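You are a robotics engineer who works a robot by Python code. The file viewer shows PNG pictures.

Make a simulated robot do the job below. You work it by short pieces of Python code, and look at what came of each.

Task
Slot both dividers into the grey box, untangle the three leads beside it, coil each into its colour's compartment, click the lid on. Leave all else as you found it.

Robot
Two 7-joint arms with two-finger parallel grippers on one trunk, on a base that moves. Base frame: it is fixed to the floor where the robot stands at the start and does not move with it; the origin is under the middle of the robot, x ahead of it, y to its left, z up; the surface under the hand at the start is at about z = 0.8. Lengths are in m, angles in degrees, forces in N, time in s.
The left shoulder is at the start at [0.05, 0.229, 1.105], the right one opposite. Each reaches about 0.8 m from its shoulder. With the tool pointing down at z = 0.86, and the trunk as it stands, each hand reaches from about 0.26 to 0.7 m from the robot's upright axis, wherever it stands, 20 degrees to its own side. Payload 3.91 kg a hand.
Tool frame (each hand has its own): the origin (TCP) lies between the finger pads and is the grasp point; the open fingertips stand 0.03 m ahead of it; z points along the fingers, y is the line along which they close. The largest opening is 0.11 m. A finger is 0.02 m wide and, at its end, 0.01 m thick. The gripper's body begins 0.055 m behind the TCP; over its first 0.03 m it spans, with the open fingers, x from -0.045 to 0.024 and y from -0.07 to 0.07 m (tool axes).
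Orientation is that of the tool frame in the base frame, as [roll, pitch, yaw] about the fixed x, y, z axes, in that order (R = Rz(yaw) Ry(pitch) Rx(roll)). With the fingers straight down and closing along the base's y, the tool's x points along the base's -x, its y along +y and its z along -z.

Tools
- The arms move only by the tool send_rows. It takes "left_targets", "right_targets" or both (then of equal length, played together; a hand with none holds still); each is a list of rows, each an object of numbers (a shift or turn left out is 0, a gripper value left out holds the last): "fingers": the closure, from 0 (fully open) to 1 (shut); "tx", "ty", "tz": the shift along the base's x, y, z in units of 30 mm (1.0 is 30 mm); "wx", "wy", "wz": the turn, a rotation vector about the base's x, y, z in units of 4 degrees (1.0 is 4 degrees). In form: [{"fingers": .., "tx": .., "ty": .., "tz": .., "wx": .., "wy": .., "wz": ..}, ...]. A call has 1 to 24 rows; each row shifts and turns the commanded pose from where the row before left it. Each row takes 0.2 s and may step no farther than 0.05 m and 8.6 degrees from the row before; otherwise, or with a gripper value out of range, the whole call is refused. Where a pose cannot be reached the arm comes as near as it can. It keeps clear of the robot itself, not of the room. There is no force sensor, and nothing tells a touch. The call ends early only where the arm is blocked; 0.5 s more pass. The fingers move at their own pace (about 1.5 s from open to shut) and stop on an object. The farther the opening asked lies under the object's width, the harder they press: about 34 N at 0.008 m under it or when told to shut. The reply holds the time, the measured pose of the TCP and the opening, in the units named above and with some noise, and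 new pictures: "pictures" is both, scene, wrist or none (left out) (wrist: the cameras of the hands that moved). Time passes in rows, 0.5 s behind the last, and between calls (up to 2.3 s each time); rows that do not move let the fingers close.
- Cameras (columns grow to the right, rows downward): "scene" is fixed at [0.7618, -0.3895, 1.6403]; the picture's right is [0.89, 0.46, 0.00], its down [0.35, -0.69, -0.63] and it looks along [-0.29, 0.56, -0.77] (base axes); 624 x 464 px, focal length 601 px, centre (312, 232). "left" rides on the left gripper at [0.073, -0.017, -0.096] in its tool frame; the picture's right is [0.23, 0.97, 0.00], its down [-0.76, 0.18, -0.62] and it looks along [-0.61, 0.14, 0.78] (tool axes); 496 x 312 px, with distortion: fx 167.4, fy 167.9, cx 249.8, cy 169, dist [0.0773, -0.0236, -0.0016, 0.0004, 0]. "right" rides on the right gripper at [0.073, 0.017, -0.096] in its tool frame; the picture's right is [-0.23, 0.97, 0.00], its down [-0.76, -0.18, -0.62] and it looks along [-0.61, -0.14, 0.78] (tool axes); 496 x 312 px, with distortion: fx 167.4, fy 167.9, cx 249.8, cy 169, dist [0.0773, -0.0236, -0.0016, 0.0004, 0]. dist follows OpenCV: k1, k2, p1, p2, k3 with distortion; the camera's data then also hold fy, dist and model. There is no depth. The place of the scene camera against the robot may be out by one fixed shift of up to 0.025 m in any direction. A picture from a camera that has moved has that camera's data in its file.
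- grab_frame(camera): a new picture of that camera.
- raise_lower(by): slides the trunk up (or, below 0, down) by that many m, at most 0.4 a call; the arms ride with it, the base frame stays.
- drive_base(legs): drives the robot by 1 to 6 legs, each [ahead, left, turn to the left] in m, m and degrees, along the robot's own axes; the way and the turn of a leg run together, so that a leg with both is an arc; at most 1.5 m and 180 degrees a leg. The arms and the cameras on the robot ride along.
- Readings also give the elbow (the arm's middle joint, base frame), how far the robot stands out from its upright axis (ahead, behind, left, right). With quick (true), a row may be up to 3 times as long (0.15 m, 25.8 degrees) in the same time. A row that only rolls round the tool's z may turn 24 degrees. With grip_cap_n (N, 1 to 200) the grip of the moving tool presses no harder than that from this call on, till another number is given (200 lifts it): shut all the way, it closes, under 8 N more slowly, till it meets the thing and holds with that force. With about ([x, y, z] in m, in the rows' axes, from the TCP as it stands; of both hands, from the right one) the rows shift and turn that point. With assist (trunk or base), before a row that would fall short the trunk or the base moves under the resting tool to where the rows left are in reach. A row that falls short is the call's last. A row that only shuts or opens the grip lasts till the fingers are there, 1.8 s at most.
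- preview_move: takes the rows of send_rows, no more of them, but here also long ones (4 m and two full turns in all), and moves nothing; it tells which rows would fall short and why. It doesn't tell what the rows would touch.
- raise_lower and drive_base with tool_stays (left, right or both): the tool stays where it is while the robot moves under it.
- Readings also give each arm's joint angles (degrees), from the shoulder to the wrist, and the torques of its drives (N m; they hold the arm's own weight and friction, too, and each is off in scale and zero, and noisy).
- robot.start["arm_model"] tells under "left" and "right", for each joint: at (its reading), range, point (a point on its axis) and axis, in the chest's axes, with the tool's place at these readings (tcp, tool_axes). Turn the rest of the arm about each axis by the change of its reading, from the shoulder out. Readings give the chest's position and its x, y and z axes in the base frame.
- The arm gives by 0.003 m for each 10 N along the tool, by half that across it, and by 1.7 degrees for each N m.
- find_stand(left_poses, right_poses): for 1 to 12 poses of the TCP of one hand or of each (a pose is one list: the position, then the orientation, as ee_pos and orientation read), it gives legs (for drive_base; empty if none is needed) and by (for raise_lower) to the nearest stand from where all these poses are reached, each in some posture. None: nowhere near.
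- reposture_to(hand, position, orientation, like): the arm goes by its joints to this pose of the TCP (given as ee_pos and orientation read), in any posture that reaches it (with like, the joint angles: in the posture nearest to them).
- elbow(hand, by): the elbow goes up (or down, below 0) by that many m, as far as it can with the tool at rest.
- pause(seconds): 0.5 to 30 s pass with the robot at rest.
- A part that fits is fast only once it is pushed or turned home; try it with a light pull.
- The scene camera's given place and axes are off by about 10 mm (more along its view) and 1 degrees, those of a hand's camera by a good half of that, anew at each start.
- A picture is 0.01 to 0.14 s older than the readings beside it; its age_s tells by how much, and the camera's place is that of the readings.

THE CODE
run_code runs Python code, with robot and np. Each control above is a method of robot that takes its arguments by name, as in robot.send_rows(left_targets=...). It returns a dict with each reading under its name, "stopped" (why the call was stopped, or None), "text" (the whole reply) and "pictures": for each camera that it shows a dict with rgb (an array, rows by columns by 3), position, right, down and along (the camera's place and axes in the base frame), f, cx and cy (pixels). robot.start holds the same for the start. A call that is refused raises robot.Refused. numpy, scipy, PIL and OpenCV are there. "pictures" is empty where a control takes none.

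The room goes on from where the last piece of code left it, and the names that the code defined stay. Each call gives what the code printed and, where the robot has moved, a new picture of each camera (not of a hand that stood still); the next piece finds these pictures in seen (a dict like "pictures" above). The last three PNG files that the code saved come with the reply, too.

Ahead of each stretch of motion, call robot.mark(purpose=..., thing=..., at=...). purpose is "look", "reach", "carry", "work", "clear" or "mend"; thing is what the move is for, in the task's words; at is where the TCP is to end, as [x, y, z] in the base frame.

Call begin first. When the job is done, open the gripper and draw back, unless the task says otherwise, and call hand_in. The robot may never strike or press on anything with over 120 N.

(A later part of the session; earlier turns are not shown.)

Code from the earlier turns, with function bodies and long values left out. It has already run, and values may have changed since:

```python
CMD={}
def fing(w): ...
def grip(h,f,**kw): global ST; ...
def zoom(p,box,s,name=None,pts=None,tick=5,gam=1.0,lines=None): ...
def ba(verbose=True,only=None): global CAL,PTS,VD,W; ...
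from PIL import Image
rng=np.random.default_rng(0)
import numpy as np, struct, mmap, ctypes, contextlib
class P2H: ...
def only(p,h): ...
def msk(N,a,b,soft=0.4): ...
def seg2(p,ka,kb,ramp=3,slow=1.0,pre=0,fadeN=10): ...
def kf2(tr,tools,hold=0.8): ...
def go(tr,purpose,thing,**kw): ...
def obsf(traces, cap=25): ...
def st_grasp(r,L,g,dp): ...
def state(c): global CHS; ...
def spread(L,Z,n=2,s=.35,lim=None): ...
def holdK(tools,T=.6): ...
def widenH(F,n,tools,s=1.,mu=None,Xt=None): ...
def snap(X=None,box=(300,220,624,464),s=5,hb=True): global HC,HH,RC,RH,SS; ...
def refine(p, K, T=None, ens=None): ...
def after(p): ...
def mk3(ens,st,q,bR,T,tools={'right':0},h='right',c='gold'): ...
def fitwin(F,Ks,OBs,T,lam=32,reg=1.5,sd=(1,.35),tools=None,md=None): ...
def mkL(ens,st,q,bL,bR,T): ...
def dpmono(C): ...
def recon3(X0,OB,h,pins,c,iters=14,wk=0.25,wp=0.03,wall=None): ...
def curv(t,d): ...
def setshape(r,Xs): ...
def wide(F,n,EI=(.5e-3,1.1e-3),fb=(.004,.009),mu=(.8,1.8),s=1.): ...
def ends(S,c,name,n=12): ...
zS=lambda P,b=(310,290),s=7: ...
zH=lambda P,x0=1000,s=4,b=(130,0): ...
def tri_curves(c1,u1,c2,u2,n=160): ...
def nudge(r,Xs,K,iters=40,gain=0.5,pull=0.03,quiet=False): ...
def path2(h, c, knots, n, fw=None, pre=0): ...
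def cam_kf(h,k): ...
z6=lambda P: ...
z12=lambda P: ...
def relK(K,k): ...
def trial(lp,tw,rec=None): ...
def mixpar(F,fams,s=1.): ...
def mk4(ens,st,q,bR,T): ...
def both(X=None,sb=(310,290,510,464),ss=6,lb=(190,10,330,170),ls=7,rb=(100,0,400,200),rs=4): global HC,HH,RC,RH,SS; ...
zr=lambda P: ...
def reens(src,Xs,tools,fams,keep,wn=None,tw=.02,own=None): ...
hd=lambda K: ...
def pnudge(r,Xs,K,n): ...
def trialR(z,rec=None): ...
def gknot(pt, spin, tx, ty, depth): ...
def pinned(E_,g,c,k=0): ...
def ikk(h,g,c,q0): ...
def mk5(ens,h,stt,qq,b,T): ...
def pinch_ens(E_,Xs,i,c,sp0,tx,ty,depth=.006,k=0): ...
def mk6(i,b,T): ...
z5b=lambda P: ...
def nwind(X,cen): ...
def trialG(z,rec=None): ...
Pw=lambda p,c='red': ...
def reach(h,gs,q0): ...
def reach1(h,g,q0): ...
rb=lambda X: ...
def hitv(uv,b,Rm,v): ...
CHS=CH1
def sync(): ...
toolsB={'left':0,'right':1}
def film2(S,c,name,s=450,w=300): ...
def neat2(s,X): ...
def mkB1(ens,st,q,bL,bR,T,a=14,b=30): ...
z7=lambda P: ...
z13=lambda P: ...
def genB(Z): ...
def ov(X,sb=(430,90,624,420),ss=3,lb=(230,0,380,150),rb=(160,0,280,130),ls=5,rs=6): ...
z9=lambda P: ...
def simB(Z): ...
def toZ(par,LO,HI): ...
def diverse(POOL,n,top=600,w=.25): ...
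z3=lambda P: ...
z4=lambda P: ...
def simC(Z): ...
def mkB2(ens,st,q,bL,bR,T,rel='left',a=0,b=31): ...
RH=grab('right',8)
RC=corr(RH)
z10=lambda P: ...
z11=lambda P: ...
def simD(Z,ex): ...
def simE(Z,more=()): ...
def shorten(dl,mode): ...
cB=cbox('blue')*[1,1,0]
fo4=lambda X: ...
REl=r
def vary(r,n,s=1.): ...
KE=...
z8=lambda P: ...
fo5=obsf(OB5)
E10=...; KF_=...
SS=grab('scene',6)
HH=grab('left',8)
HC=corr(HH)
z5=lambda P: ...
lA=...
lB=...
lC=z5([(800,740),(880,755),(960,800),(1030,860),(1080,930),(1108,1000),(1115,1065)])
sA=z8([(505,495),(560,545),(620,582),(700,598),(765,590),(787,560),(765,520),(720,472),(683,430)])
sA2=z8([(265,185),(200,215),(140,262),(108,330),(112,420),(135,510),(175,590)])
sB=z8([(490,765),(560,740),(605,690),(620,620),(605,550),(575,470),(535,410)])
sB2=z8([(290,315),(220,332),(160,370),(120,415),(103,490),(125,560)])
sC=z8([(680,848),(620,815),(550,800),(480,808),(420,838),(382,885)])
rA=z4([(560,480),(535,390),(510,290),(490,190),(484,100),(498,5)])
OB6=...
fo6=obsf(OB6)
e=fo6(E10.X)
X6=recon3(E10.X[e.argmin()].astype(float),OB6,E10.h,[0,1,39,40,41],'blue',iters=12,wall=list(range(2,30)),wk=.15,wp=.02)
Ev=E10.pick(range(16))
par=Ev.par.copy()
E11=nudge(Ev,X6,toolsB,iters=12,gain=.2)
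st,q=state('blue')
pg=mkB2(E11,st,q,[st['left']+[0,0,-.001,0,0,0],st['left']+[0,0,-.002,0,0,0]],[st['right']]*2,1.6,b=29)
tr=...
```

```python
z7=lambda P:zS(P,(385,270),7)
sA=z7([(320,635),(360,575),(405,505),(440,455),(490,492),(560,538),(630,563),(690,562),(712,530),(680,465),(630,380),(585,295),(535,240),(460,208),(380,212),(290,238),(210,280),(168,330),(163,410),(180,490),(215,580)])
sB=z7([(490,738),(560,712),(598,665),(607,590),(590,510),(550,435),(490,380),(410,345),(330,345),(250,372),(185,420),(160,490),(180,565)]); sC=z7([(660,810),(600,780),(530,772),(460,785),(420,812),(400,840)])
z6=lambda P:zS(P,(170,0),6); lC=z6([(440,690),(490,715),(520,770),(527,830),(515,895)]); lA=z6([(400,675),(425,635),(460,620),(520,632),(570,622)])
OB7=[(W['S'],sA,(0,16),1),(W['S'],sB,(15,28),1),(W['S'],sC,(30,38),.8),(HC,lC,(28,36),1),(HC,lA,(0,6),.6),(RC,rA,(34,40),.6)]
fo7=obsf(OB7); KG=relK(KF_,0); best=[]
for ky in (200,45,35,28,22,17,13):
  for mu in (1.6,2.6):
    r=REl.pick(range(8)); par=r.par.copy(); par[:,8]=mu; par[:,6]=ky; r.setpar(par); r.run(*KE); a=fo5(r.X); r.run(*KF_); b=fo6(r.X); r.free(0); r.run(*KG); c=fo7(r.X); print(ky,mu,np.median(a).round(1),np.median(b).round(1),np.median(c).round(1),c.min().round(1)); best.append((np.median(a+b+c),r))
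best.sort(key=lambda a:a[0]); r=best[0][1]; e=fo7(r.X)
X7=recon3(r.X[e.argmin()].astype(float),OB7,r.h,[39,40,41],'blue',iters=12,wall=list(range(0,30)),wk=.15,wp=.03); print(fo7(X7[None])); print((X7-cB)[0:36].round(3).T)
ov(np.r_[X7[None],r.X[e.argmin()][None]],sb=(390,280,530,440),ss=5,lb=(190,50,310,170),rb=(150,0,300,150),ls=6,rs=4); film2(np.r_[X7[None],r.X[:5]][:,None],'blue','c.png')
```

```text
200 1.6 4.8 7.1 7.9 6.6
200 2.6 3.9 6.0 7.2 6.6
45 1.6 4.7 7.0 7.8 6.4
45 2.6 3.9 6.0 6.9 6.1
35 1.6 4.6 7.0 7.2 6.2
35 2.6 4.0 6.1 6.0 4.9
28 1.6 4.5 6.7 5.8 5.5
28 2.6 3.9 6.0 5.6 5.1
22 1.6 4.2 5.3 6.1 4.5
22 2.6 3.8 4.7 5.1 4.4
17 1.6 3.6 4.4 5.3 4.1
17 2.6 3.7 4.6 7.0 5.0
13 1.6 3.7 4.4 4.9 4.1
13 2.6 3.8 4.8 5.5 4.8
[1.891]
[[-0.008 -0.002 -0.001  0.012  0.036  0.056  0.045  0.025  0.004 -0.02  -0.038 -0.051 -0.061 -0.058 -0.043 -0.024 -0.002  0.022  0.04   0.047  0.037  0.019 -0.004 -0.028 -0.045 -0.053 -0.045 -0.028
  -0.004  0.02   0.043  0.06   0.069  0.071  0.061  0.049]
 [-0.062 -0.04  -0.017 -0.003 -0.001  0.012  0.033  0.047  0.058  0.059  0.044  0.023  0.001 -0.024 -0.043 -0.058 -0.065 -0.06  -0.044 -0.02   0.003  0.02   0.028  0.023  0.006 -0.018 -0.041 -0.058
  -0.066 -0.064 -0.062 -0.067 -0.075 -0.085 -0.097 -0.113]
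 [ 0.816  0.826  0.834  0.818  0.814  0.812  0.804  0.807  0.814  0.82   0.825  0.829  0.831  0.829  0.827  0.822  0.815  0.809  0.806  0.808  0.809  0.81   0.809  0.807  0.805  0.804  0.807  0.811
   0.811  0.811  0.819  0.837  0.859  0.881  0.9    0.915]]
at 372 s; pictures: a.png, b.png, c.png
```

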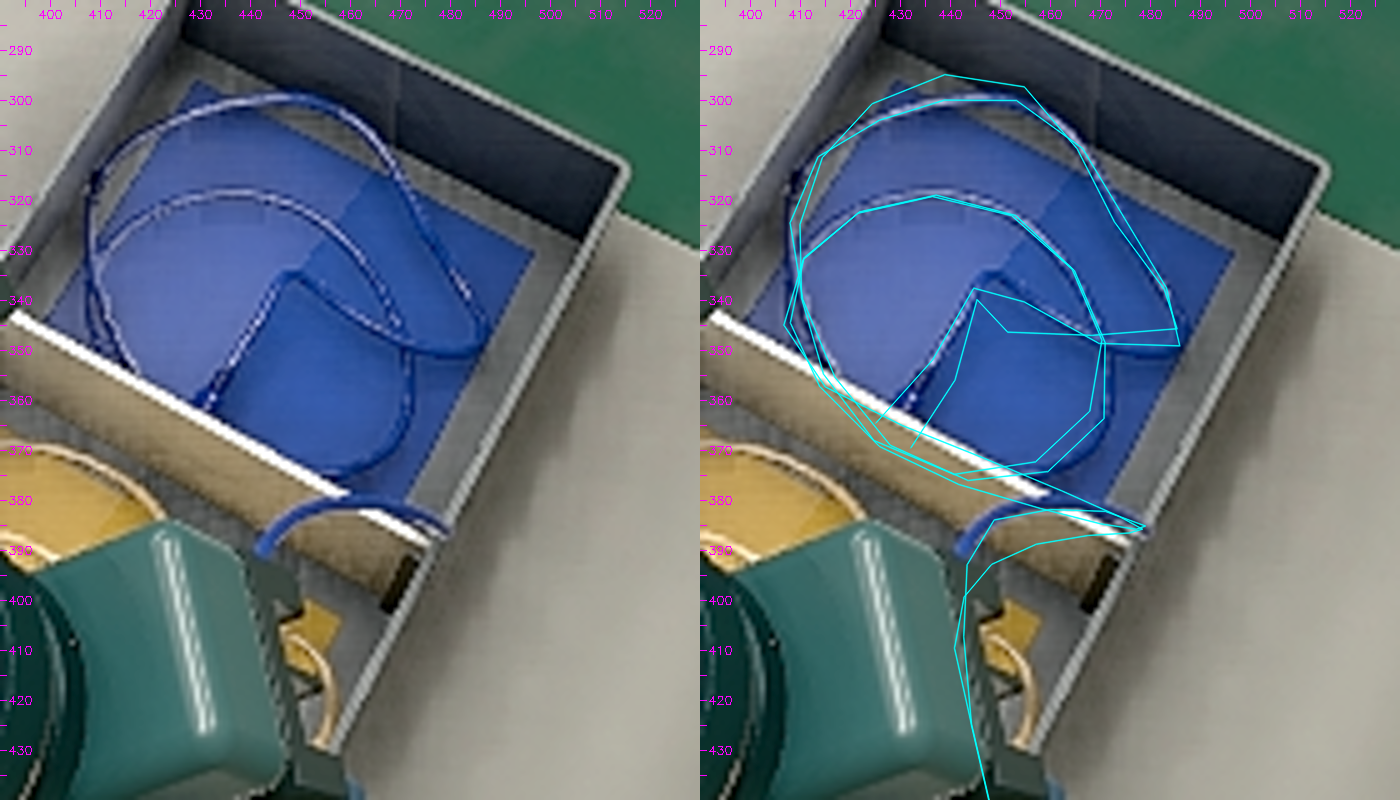

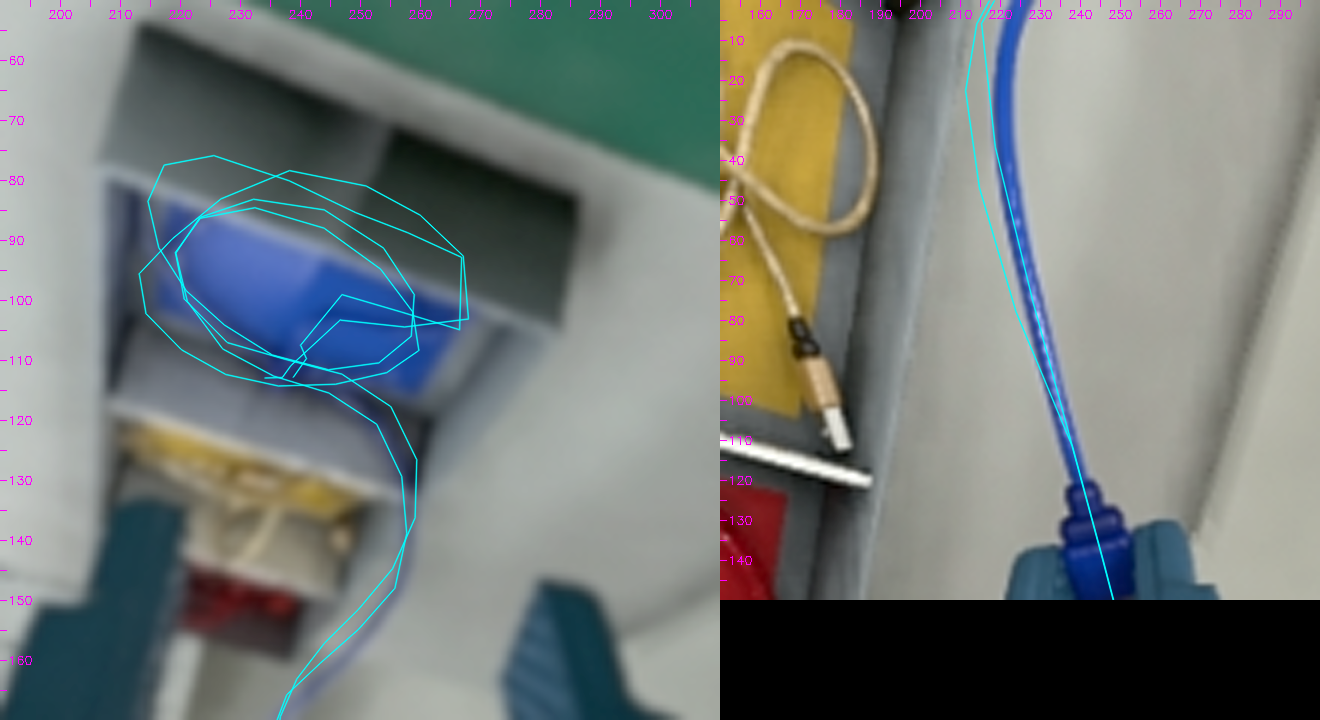

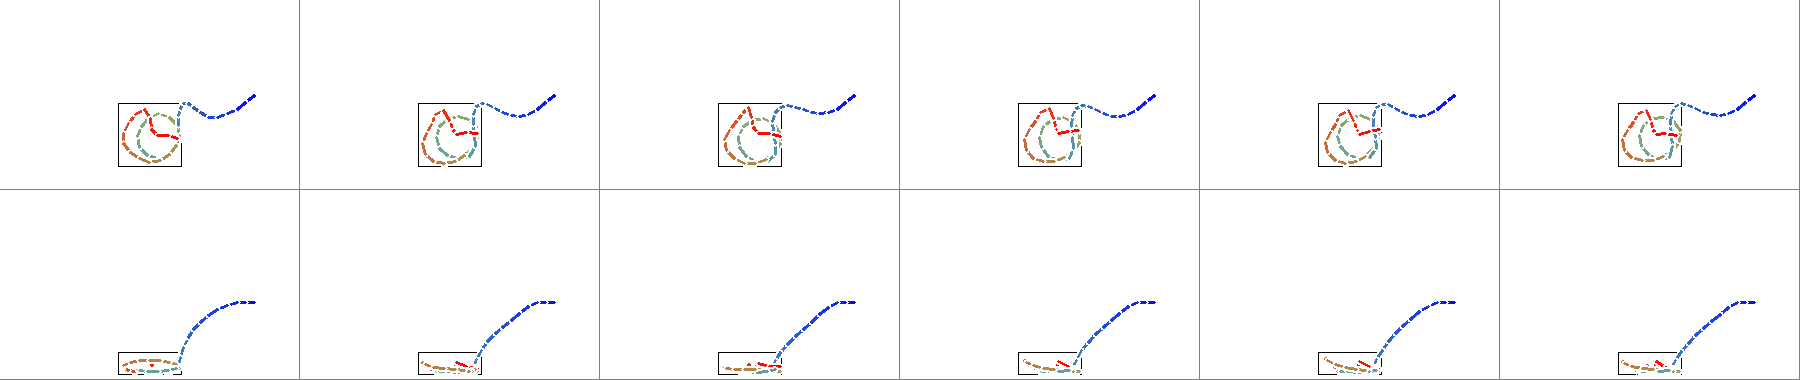

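```python
Ev=vary(REl,48,.8); par=Ev.par.copy(); par[:,8]=rng.uniform(1.5,3,48); par[:,6]=np.exp(rng.uniform(np.log(14),np.log(28),48)); Ev.setpar(par); Ev.run(*KE); Ev.run(*KF_); Ev.free(0); Ev.run(*KG); e=fo7(Ev.X); ix=np.argsort(e)[:24]; print(e[ix].round(1))
X7b=X7.copy(); w=np.clip(np.minimum(np.arange(42)-8,18-np.arange(42))/2,0,1)[:,None]; X7b=X7*(1-w)+X6*w
toolsR={'right':1}; En=nudge(Ev.pick(ix),X7b,toolsR,iters=12,gain=.25); e=fo7(En.X); ix=np.argsort(e)[:16]; E12=En.pick(ix); print(e[ix].round(1),E12.par[:,6].round()); st,q=state('blue'); print(st,CHS[0])
def mkB3(ens,st,q,bR,T):
    p=P2H(ens,'blue',toolsR,st,q,{'right':np.array(bR,float)},T,np.array([.022,.022,.016,14,10,10]),'right'); p.sgn=1; p.mask=msk(41,0,41); p.wr=(22,41); p.wmin=1.05; p.wt=.6; p.tmin=.95; p.wneat=4; p.rn=.04; p.wn=.3; p.wlow=.05; p.wtop=20; p.ztop=.832; p.wi=.4; p.ws=2.5; return p
bR=[[.07,-.14,1.0,-35,30,22],[.07,-.06,.99,15,25,20],[.055,0,.965,70,20,20],[.02,.03,.93,125,14,18],[-.015,.03,.885,175,10,14],[-.03,.01,.848,210,5,10]]
ph=mkB3(E12,st,q,bR,7.6); ph.show(); ends(ph.S[-1,0],'blue','a.png'); ph.opt(170,48,2,(1.,.4)); film2(ph.S[1:,0,:4],'blue','b.png'); ends(ph.S[-1,0],'blue','c.png'); print(ph.S[-1,0,:,:,2].max(-1).round(3))
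```

```text
[4.1 4.1 4.2 4.2 4.3 4.4 4.4 4.5 4.7 4.8 4.8 4.9 4.9 4.9 5.1 5.1 5.1 5.1 5.2 5.3 5.4 5.5 5.5 5.5]
drift mm [3.4 3.1 3.  3.2 5.1 3.  3.8 3.4 3.  3.6 3.  3.6 3.5 3.2 3.6 4.1] dOi [0.13 0.13 0.14 0.14 0.2  0.14 0.15 0.14]
[2.4 2.5 2.5 2.5 2.6 2.6 2.6 2.6 2.6 2.7 2.7 2.7 2.7 2.7 2.8 2.8] [24. 25. 25. 24. 25. 28. 25. 23. 15. 20. 24. 17. 15. 25. 23. 15.]
{'left': array([ -0.  ,   0.21,   1.02, -90.  ,  -0.  , -38.  ]), 'right': array([  0.061,  -0.227,   0.98 , -58.076,  31.612,  26.145])} [0.205 0.034 1.141]
f 4.05 arm 0.49 out [5 5 4 5 4 5 6 5 0 5 4 0 6 5 5 5] wind [1.2 1.2 1.2 1.2 1.2 1.2 1.2 1.2 1.2 1.2 1.2 1.2] turn [1. 1. 1. 1. 1. 1. 1. 1. 1. 1. 1. 1.]
right E 0.0001 cl 0.007 qend [  81.   -8.  -99.   59.   86.  -68. -148.]
[[  0.061  -0.227   0.98  -58.     32.     26.   ]
 [  0.07   -0.14    1.    -35.     30.     22.   ]
 [  0.07   -0.06    0.99   15.     25.     20.   ]
 [  0.055   0.      0.965  70.     20.     20.   ]
 [  0.02    0.03    0.93  125.     14.     18.   ]
 [ -0.015   0.03    0.885 175.     10.     14.   ]
 [ -0.03    0.01    0.848 210.      5.     10.   ]]
gap 0.057
it 77 med 5.93 -> 1.72
f 0.87 arm 0.23 out [0 0 0 0 0 0 0 0 0 0 0 0 0 0 0 0] wind [1.2 1.2 1.2 1.2 1.2 1.2 1.2 1.2 1.2 1.2 1.2 1.2] turn [1.1 1.1 1.1 1.1 1.1 1.1 1.1 1.1 1.  1.1 1.1 1. ]
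right E 0.0001 cl 0.004 qend [  79.    0.  -95.   70.   85.  -60. -115.]
[[  0.061  -0.227   0.98  -58.     32.     26.   ]
 [  0.018  -0.111   1.008 -16.     26.     25.   ]
 [  0.015  -0.082   1.009  25.     22.     29.   ]
 [ -0.047   0.036   1.019  70.      9.     43.   ]
 [ -0.078   0.07    0.92  114.     -4.     46.   ]
 [ -0.047   0.045   0.902 152.    -12.     34.   ]
 [ -0.045   0.008   0.851 178.      4.     21.   ]]
gap 0.077
[0.829 0.828 0.825 0.828 0.828 0.83  0.834 0.832 0.831 0.826 0.826 0.827 0.828 0.833 0.834 0.829]
at 372 s; pictures: a.png, b.png, c.png
```

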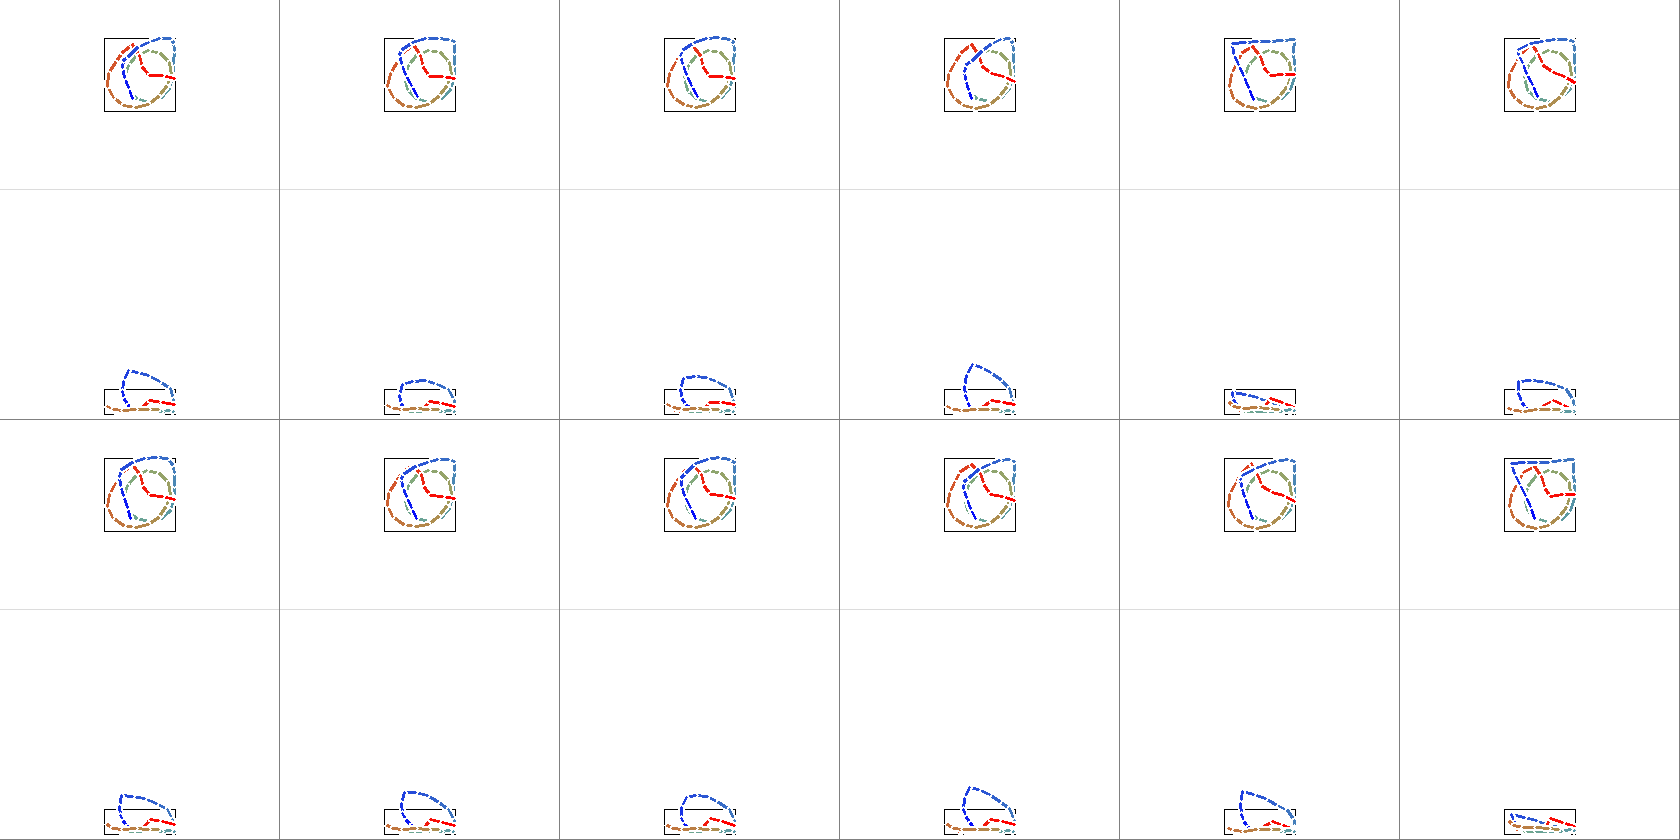

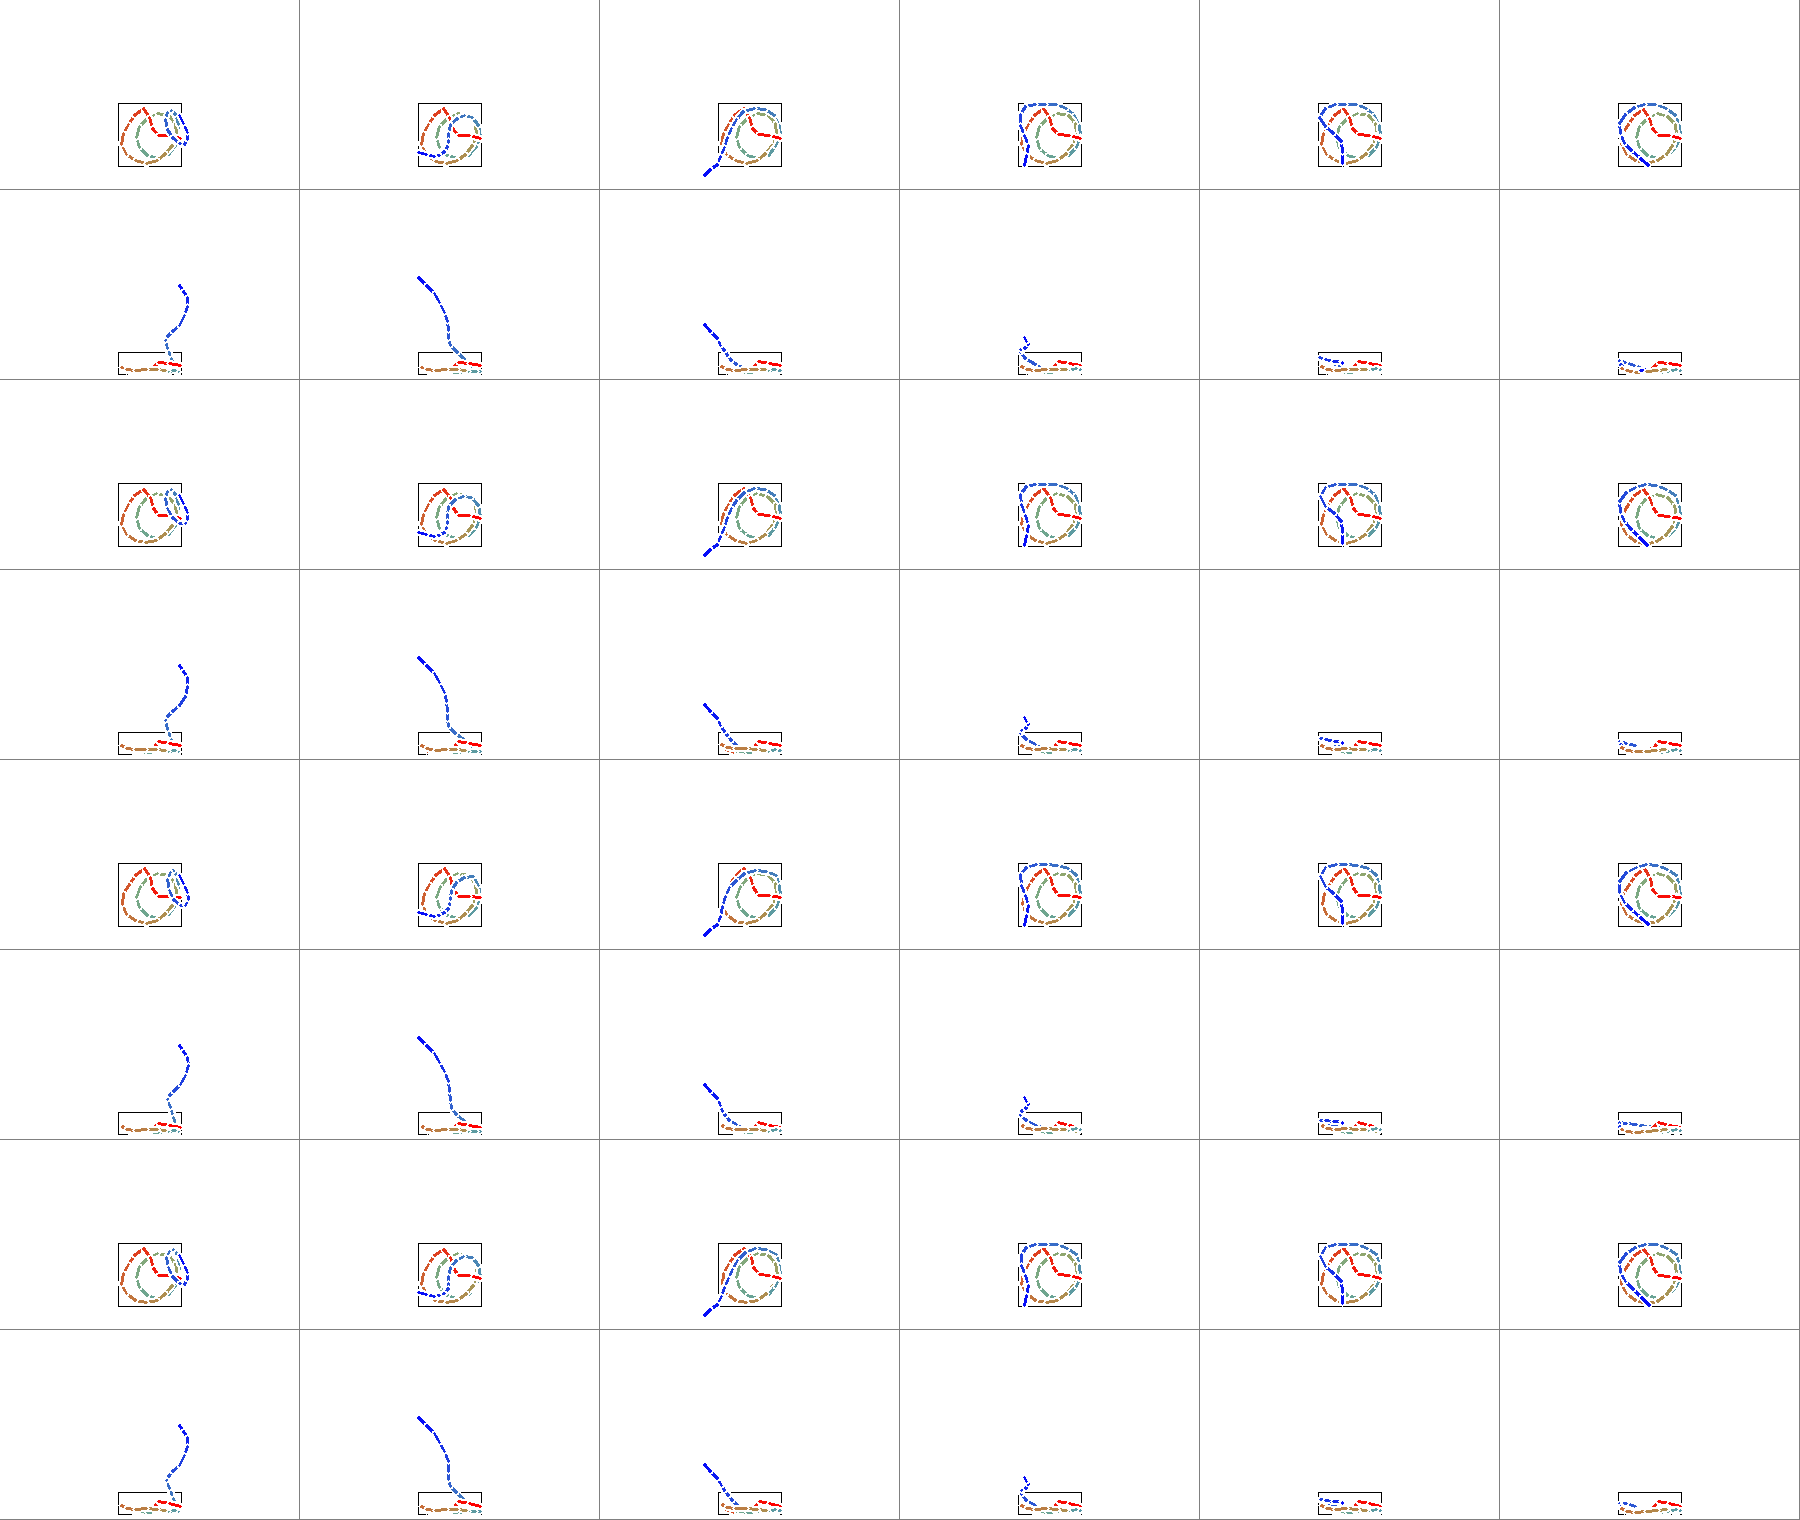

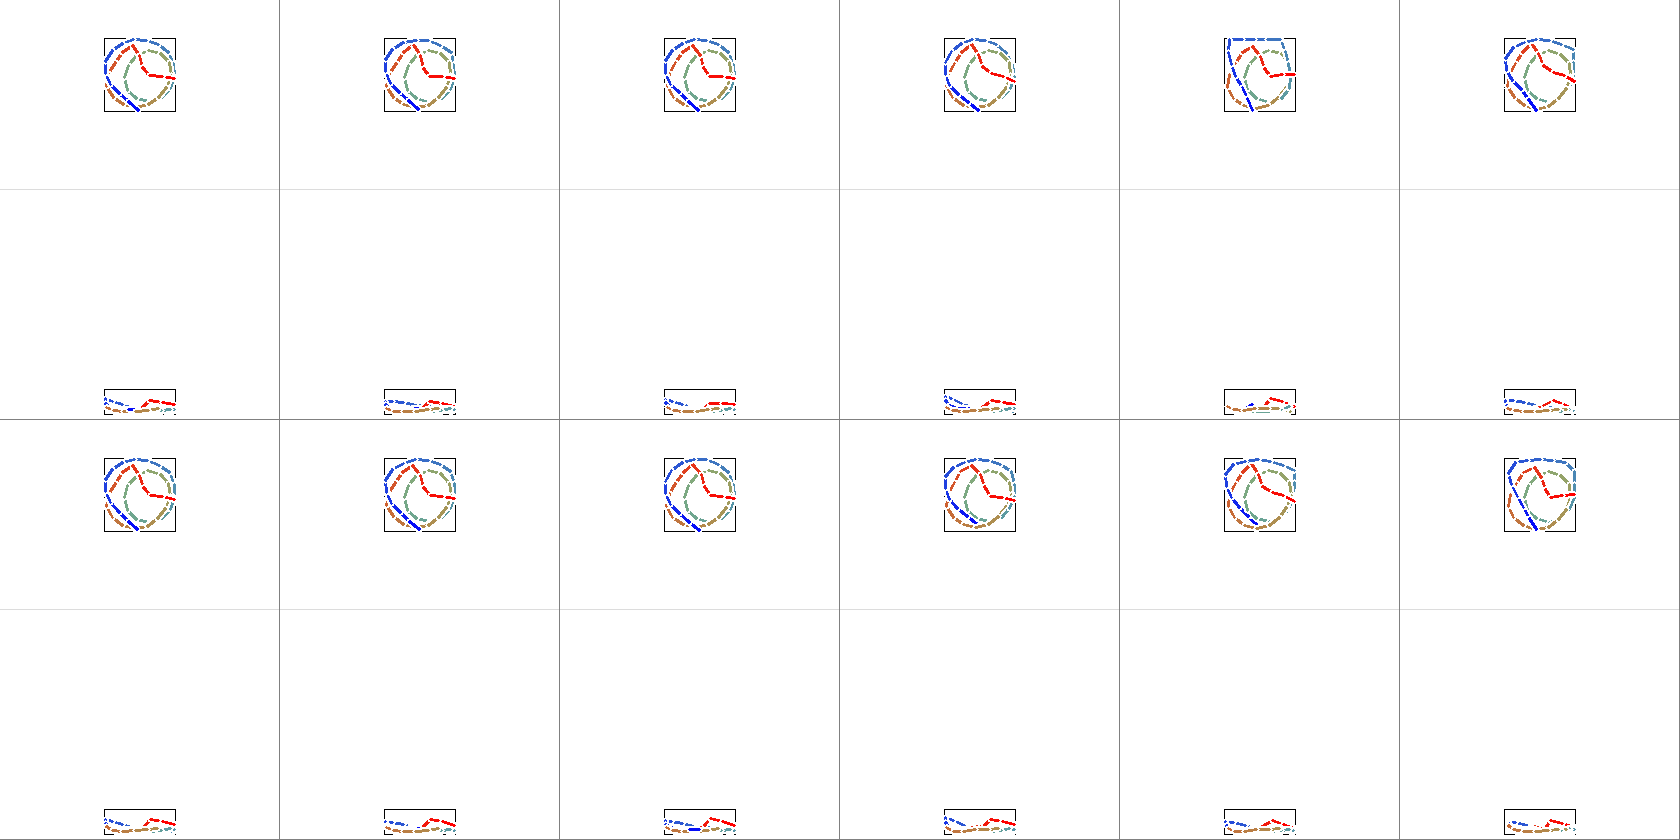

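```python
kh=int(ph.n*.64); trH=seg2(ph,0,kh,slow=1.1)
if go(trH,'work','blue lead'):
    KH_=kf2(trH,toolsR,1.0); E13=E12.pick(range(len(E12.S))); E13.run(*KH_)
    both(None); ov(E13.X[:4],sb=(370,240,540,420),ss=5,lb=(190,50,310,170),rb=(60,0,420,200),ls=5,rs=3)
```

```text
29 rows: every row is in reach
{'right': (np.float64(0.023), np.float64(6.7), 29)}
t 378.9 stopped None
right [0.6719, 0.1793, 0.9288] [-158.2, 42.6, -61.5] open 0.0151 err mm [1.2 0.3 1. ] deg [0.  0.  0.1]
   J [79.3, 3.1, -90.7, 76.3, 101.5, -43.2, -52.3] T [13.01, -2.11, 9.28, -0.54, 0.16, 0.86, 0.14] elb [0.5347, -0.227, 1.0816]
at 379 s; pictures: scene, right, c.png, a.png, b.png
```

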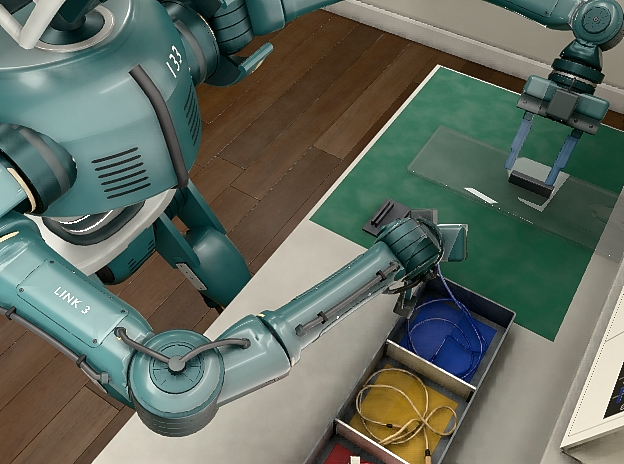

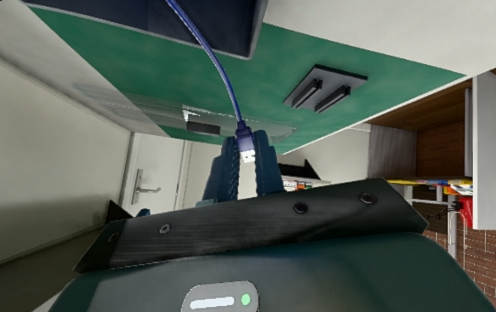

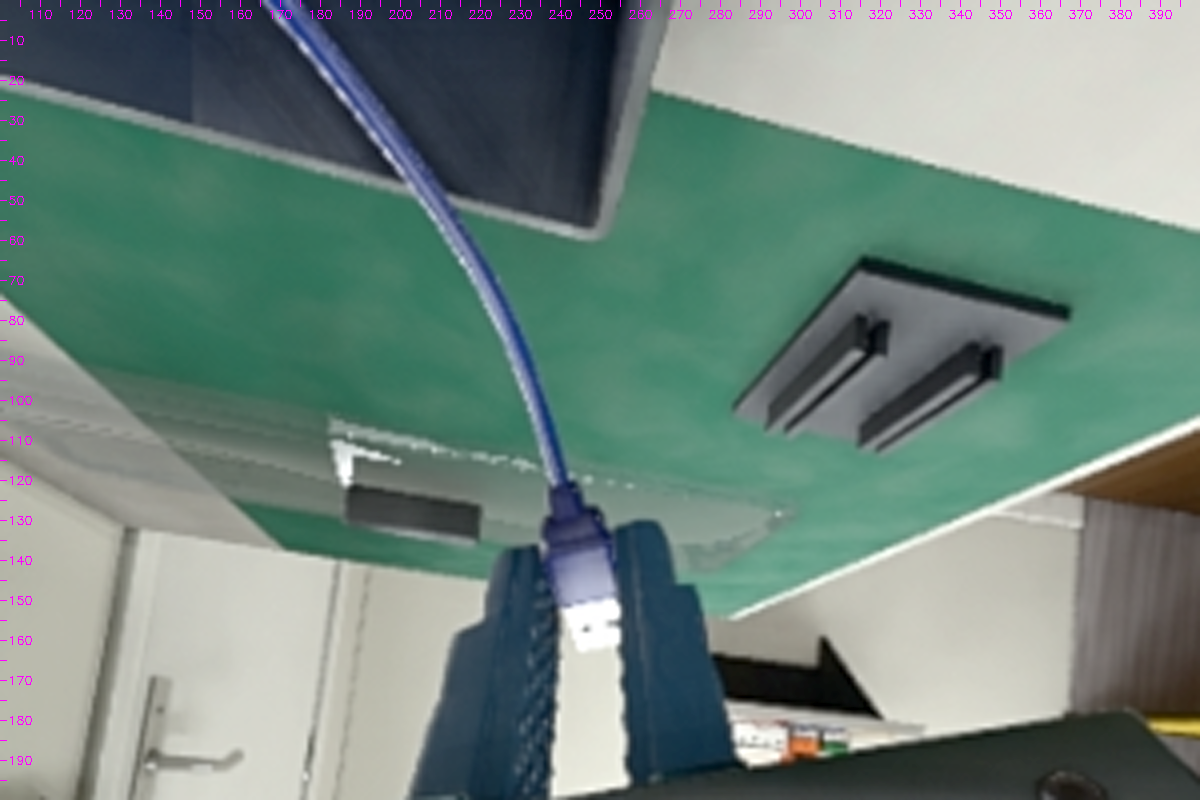

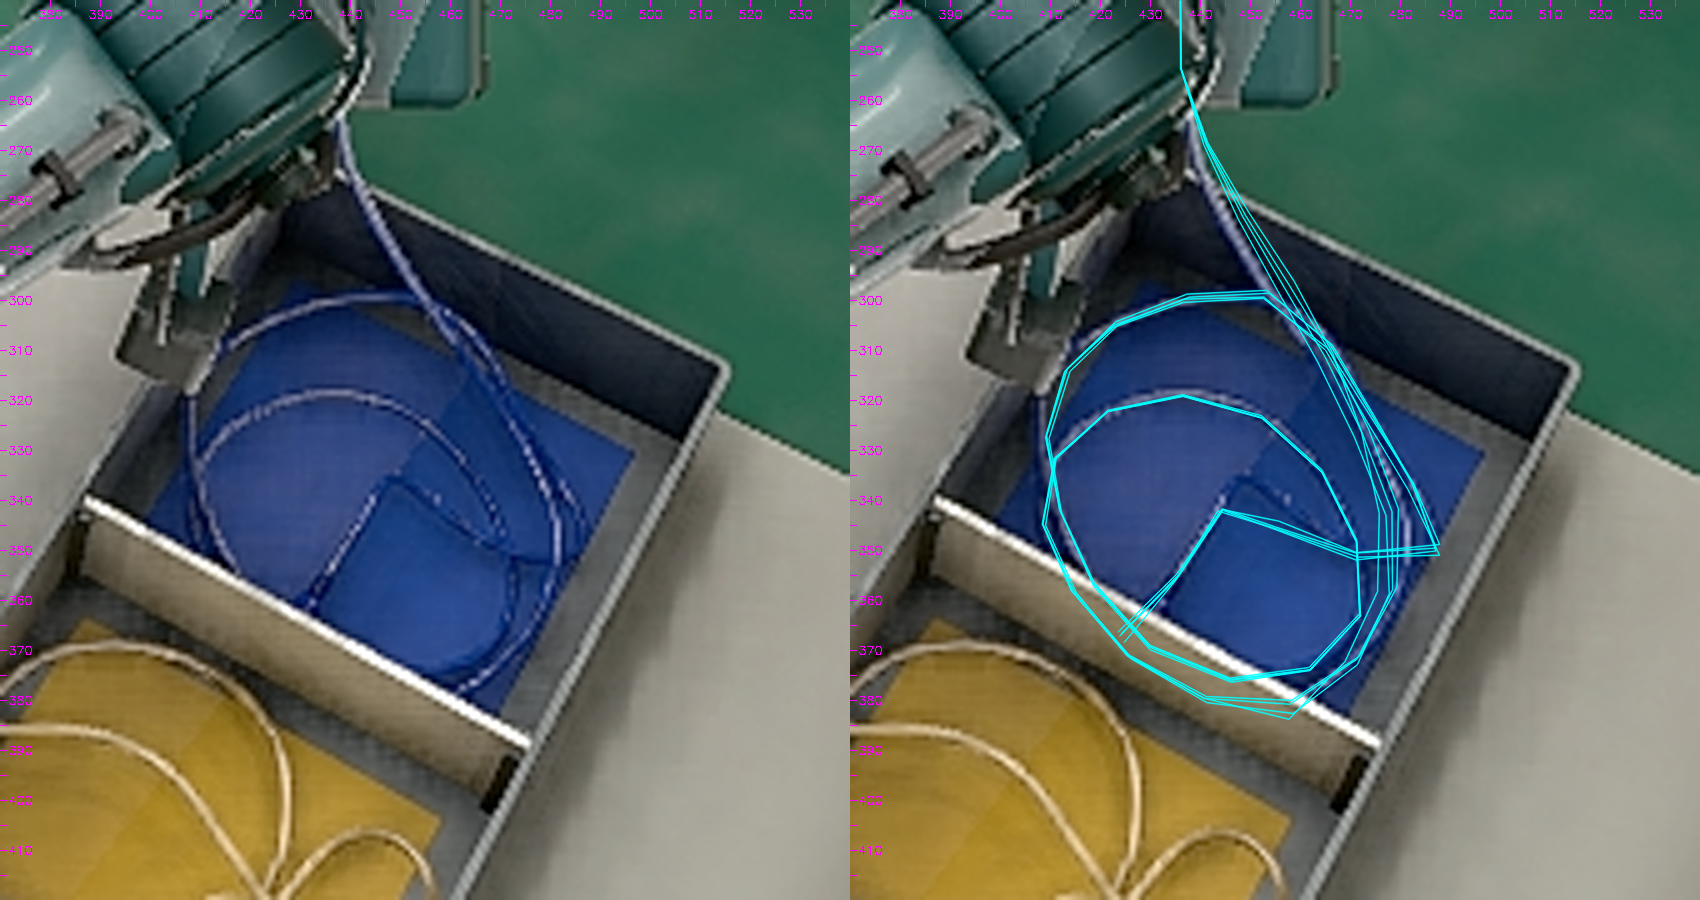

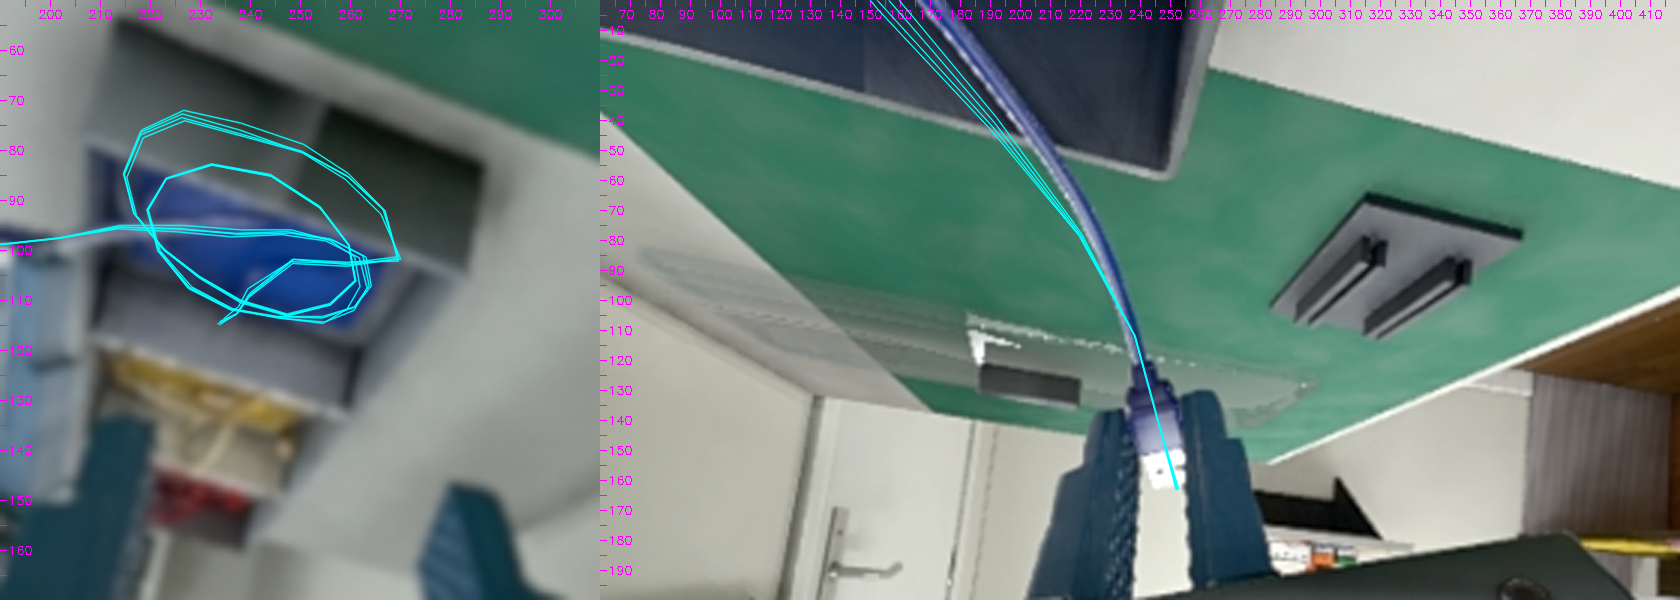

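```python
RHlid=RH; RClid=RC; st,q=state('blue'); print(st['right'])
Yh=ph.Y['right'][0]; bR=[Yh[int(kh+(ph.n-kh)*t)] for t in (.3,.58,1)]
pi_=mkB3(E13,st,q,bR,3.6); pi_.ztop=.826; pi_.ws=3; pi_.show(); pi_.opt(60,40,3,(.6,.35)); print(pi_.S[-1,0,:,30:,2].max(-1).round(3)); ends(pi_.S[-1,0],'blue','c.png')
```

```text
[ -0.079   0.07    0.928 109.78   -3.075  46.747]
f 0.77 arm 0.08 out [0 0 0 0 0 0 0 0 0 0 0 0 0 0 0 0] wind [1.2 1.2 1.2 1.2 1.2 1.2 1.2 1.2 1.2 1.2 1.2 1.2] turn [1.1 1.1 1.1 1.1 1.1 1.1 1.1 1.1 1.  1.1 1.1 1. ]
right E 0.0000 cl 0.004 qend [  79.    0.  -96.   70.   86.  -60. -115.]
[[ -0.079   0.07    0.928 110.     -3.     47.   ]
 [ -0.061   0.058   0.904 138.    -11.     40.   ]
 [ -0.043   0.037   0.896 159.    -10.     31.   ]
 [ -0.045   0.008   0.851 178.      4.     21.   ]]
gap 0.077
it 35 med 1.26 -> 0.89
f 0.69 arm 0.09 out [0 0 0 0 0 0 0 0 0 0 0 0 0 0 0 0] wind [1.2 1.2 1.2 1.2 1.2 1.2 1.2 1.2 1.2 1.2 1.2 1.2] turn [1.1 1.1 1.1 1.1 1.1 1.1 1.1 1.1 1.1 1.1 1.1 1.1]
right E 0.0002 cl 0.001 qend [  76.   -8.  -88.   49.   96.  -74. -153.]
[[ -0.079   0.07    0.928 110.     -3.     47.   ]
 [ -0.059   0.027   0.907 137.    -18.     43.   ]
 [ -0.051   0.002   0.903 171.    -20.     31.   ]
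 [ -0.035   0.014   0.853 201.    -10.     19.   ]]
gap 0.09
[0.823 0.824 0.821 0.819 0.82  0.817 0.833 0.825 0.817 0.823 0.819 0.82  0.816 0.82  0.825 0.821]
at 379 s; pictures: c.png
```

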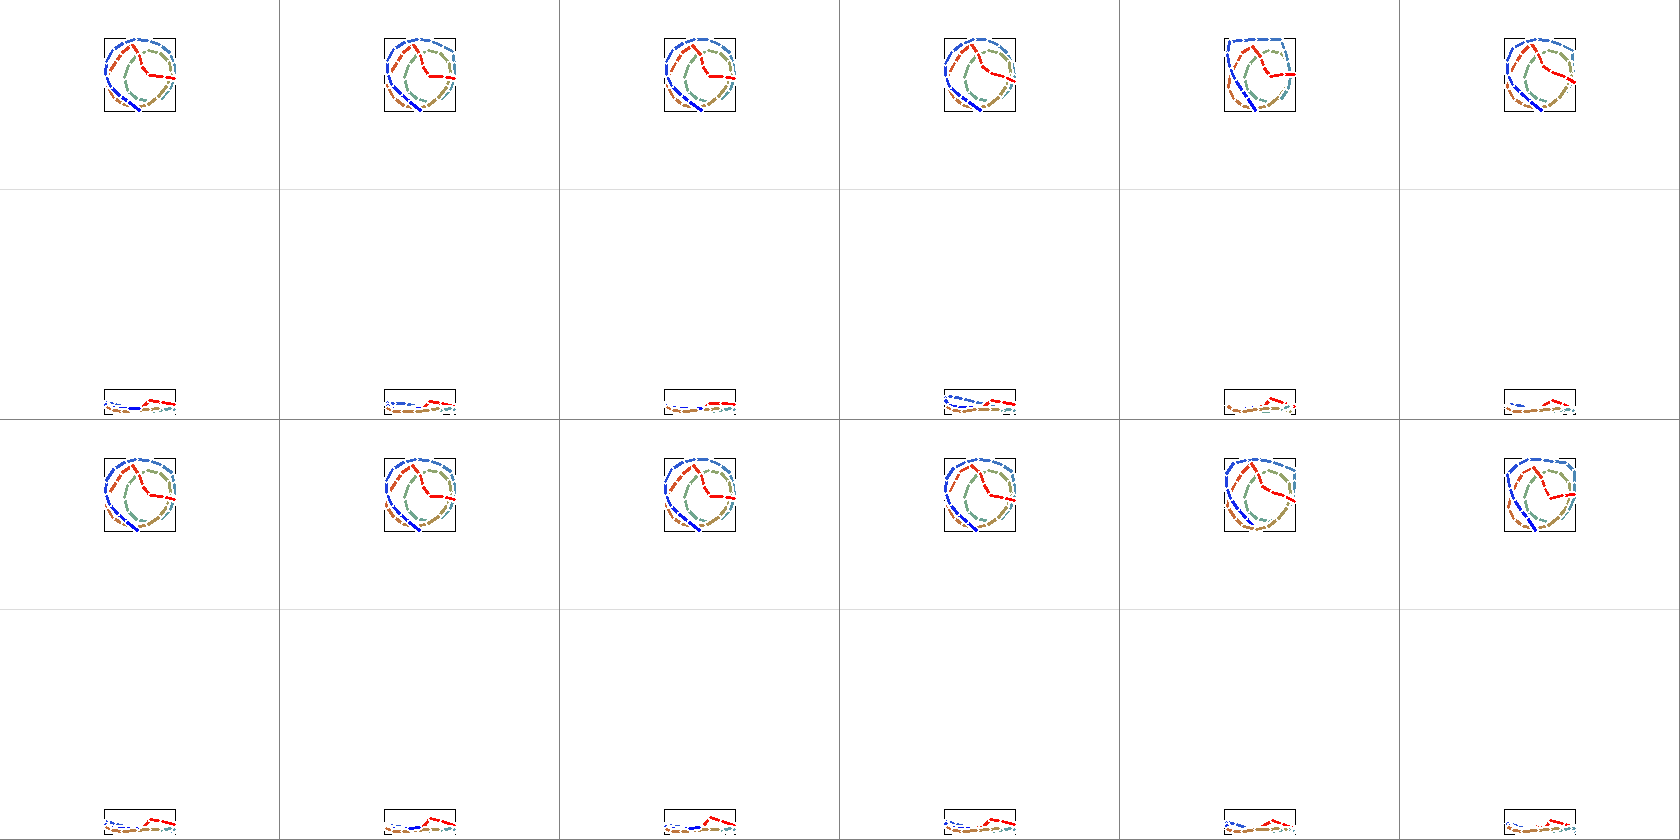

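```python
trI=seg2(pi_,0,pi_.n,slow=1.1)
if go(trI,'work','blue lead'):
    KI=kf2(trI,toolsR,1.0); E14=E13.pick(range(len(E13.S))); E14.run(*KI)
    both(None); ov(E14.X[:3],sb=(370,240,540,420),ss=5,lb=(190,50,310,170),rb=(60,0,420,200),ls=5,rs=3)
```

```text
20 rows: every row is in reach
{'right': (np.float64(0.011), np.float64(6.3), 20)}
t 383.4 stopped None
right [0.707, 0.1191, 0.8529] [-158.7, 0.1, 21.0] open 0.0151 err mm [-1.1  1.1  0.1] deg [-0.1  0.   0.2]
   J [76.8, -8.6, -89.5, 47.8, 97.8, -73.1, -153.9] T [13.57, -2.17, 5.82, 0.13, -0.04, 0.29, 0.16] elb [0.5321, -0.1678, 1.0702]
at 383 s; pictures: scene, right, c.png, a.png, b.png
```

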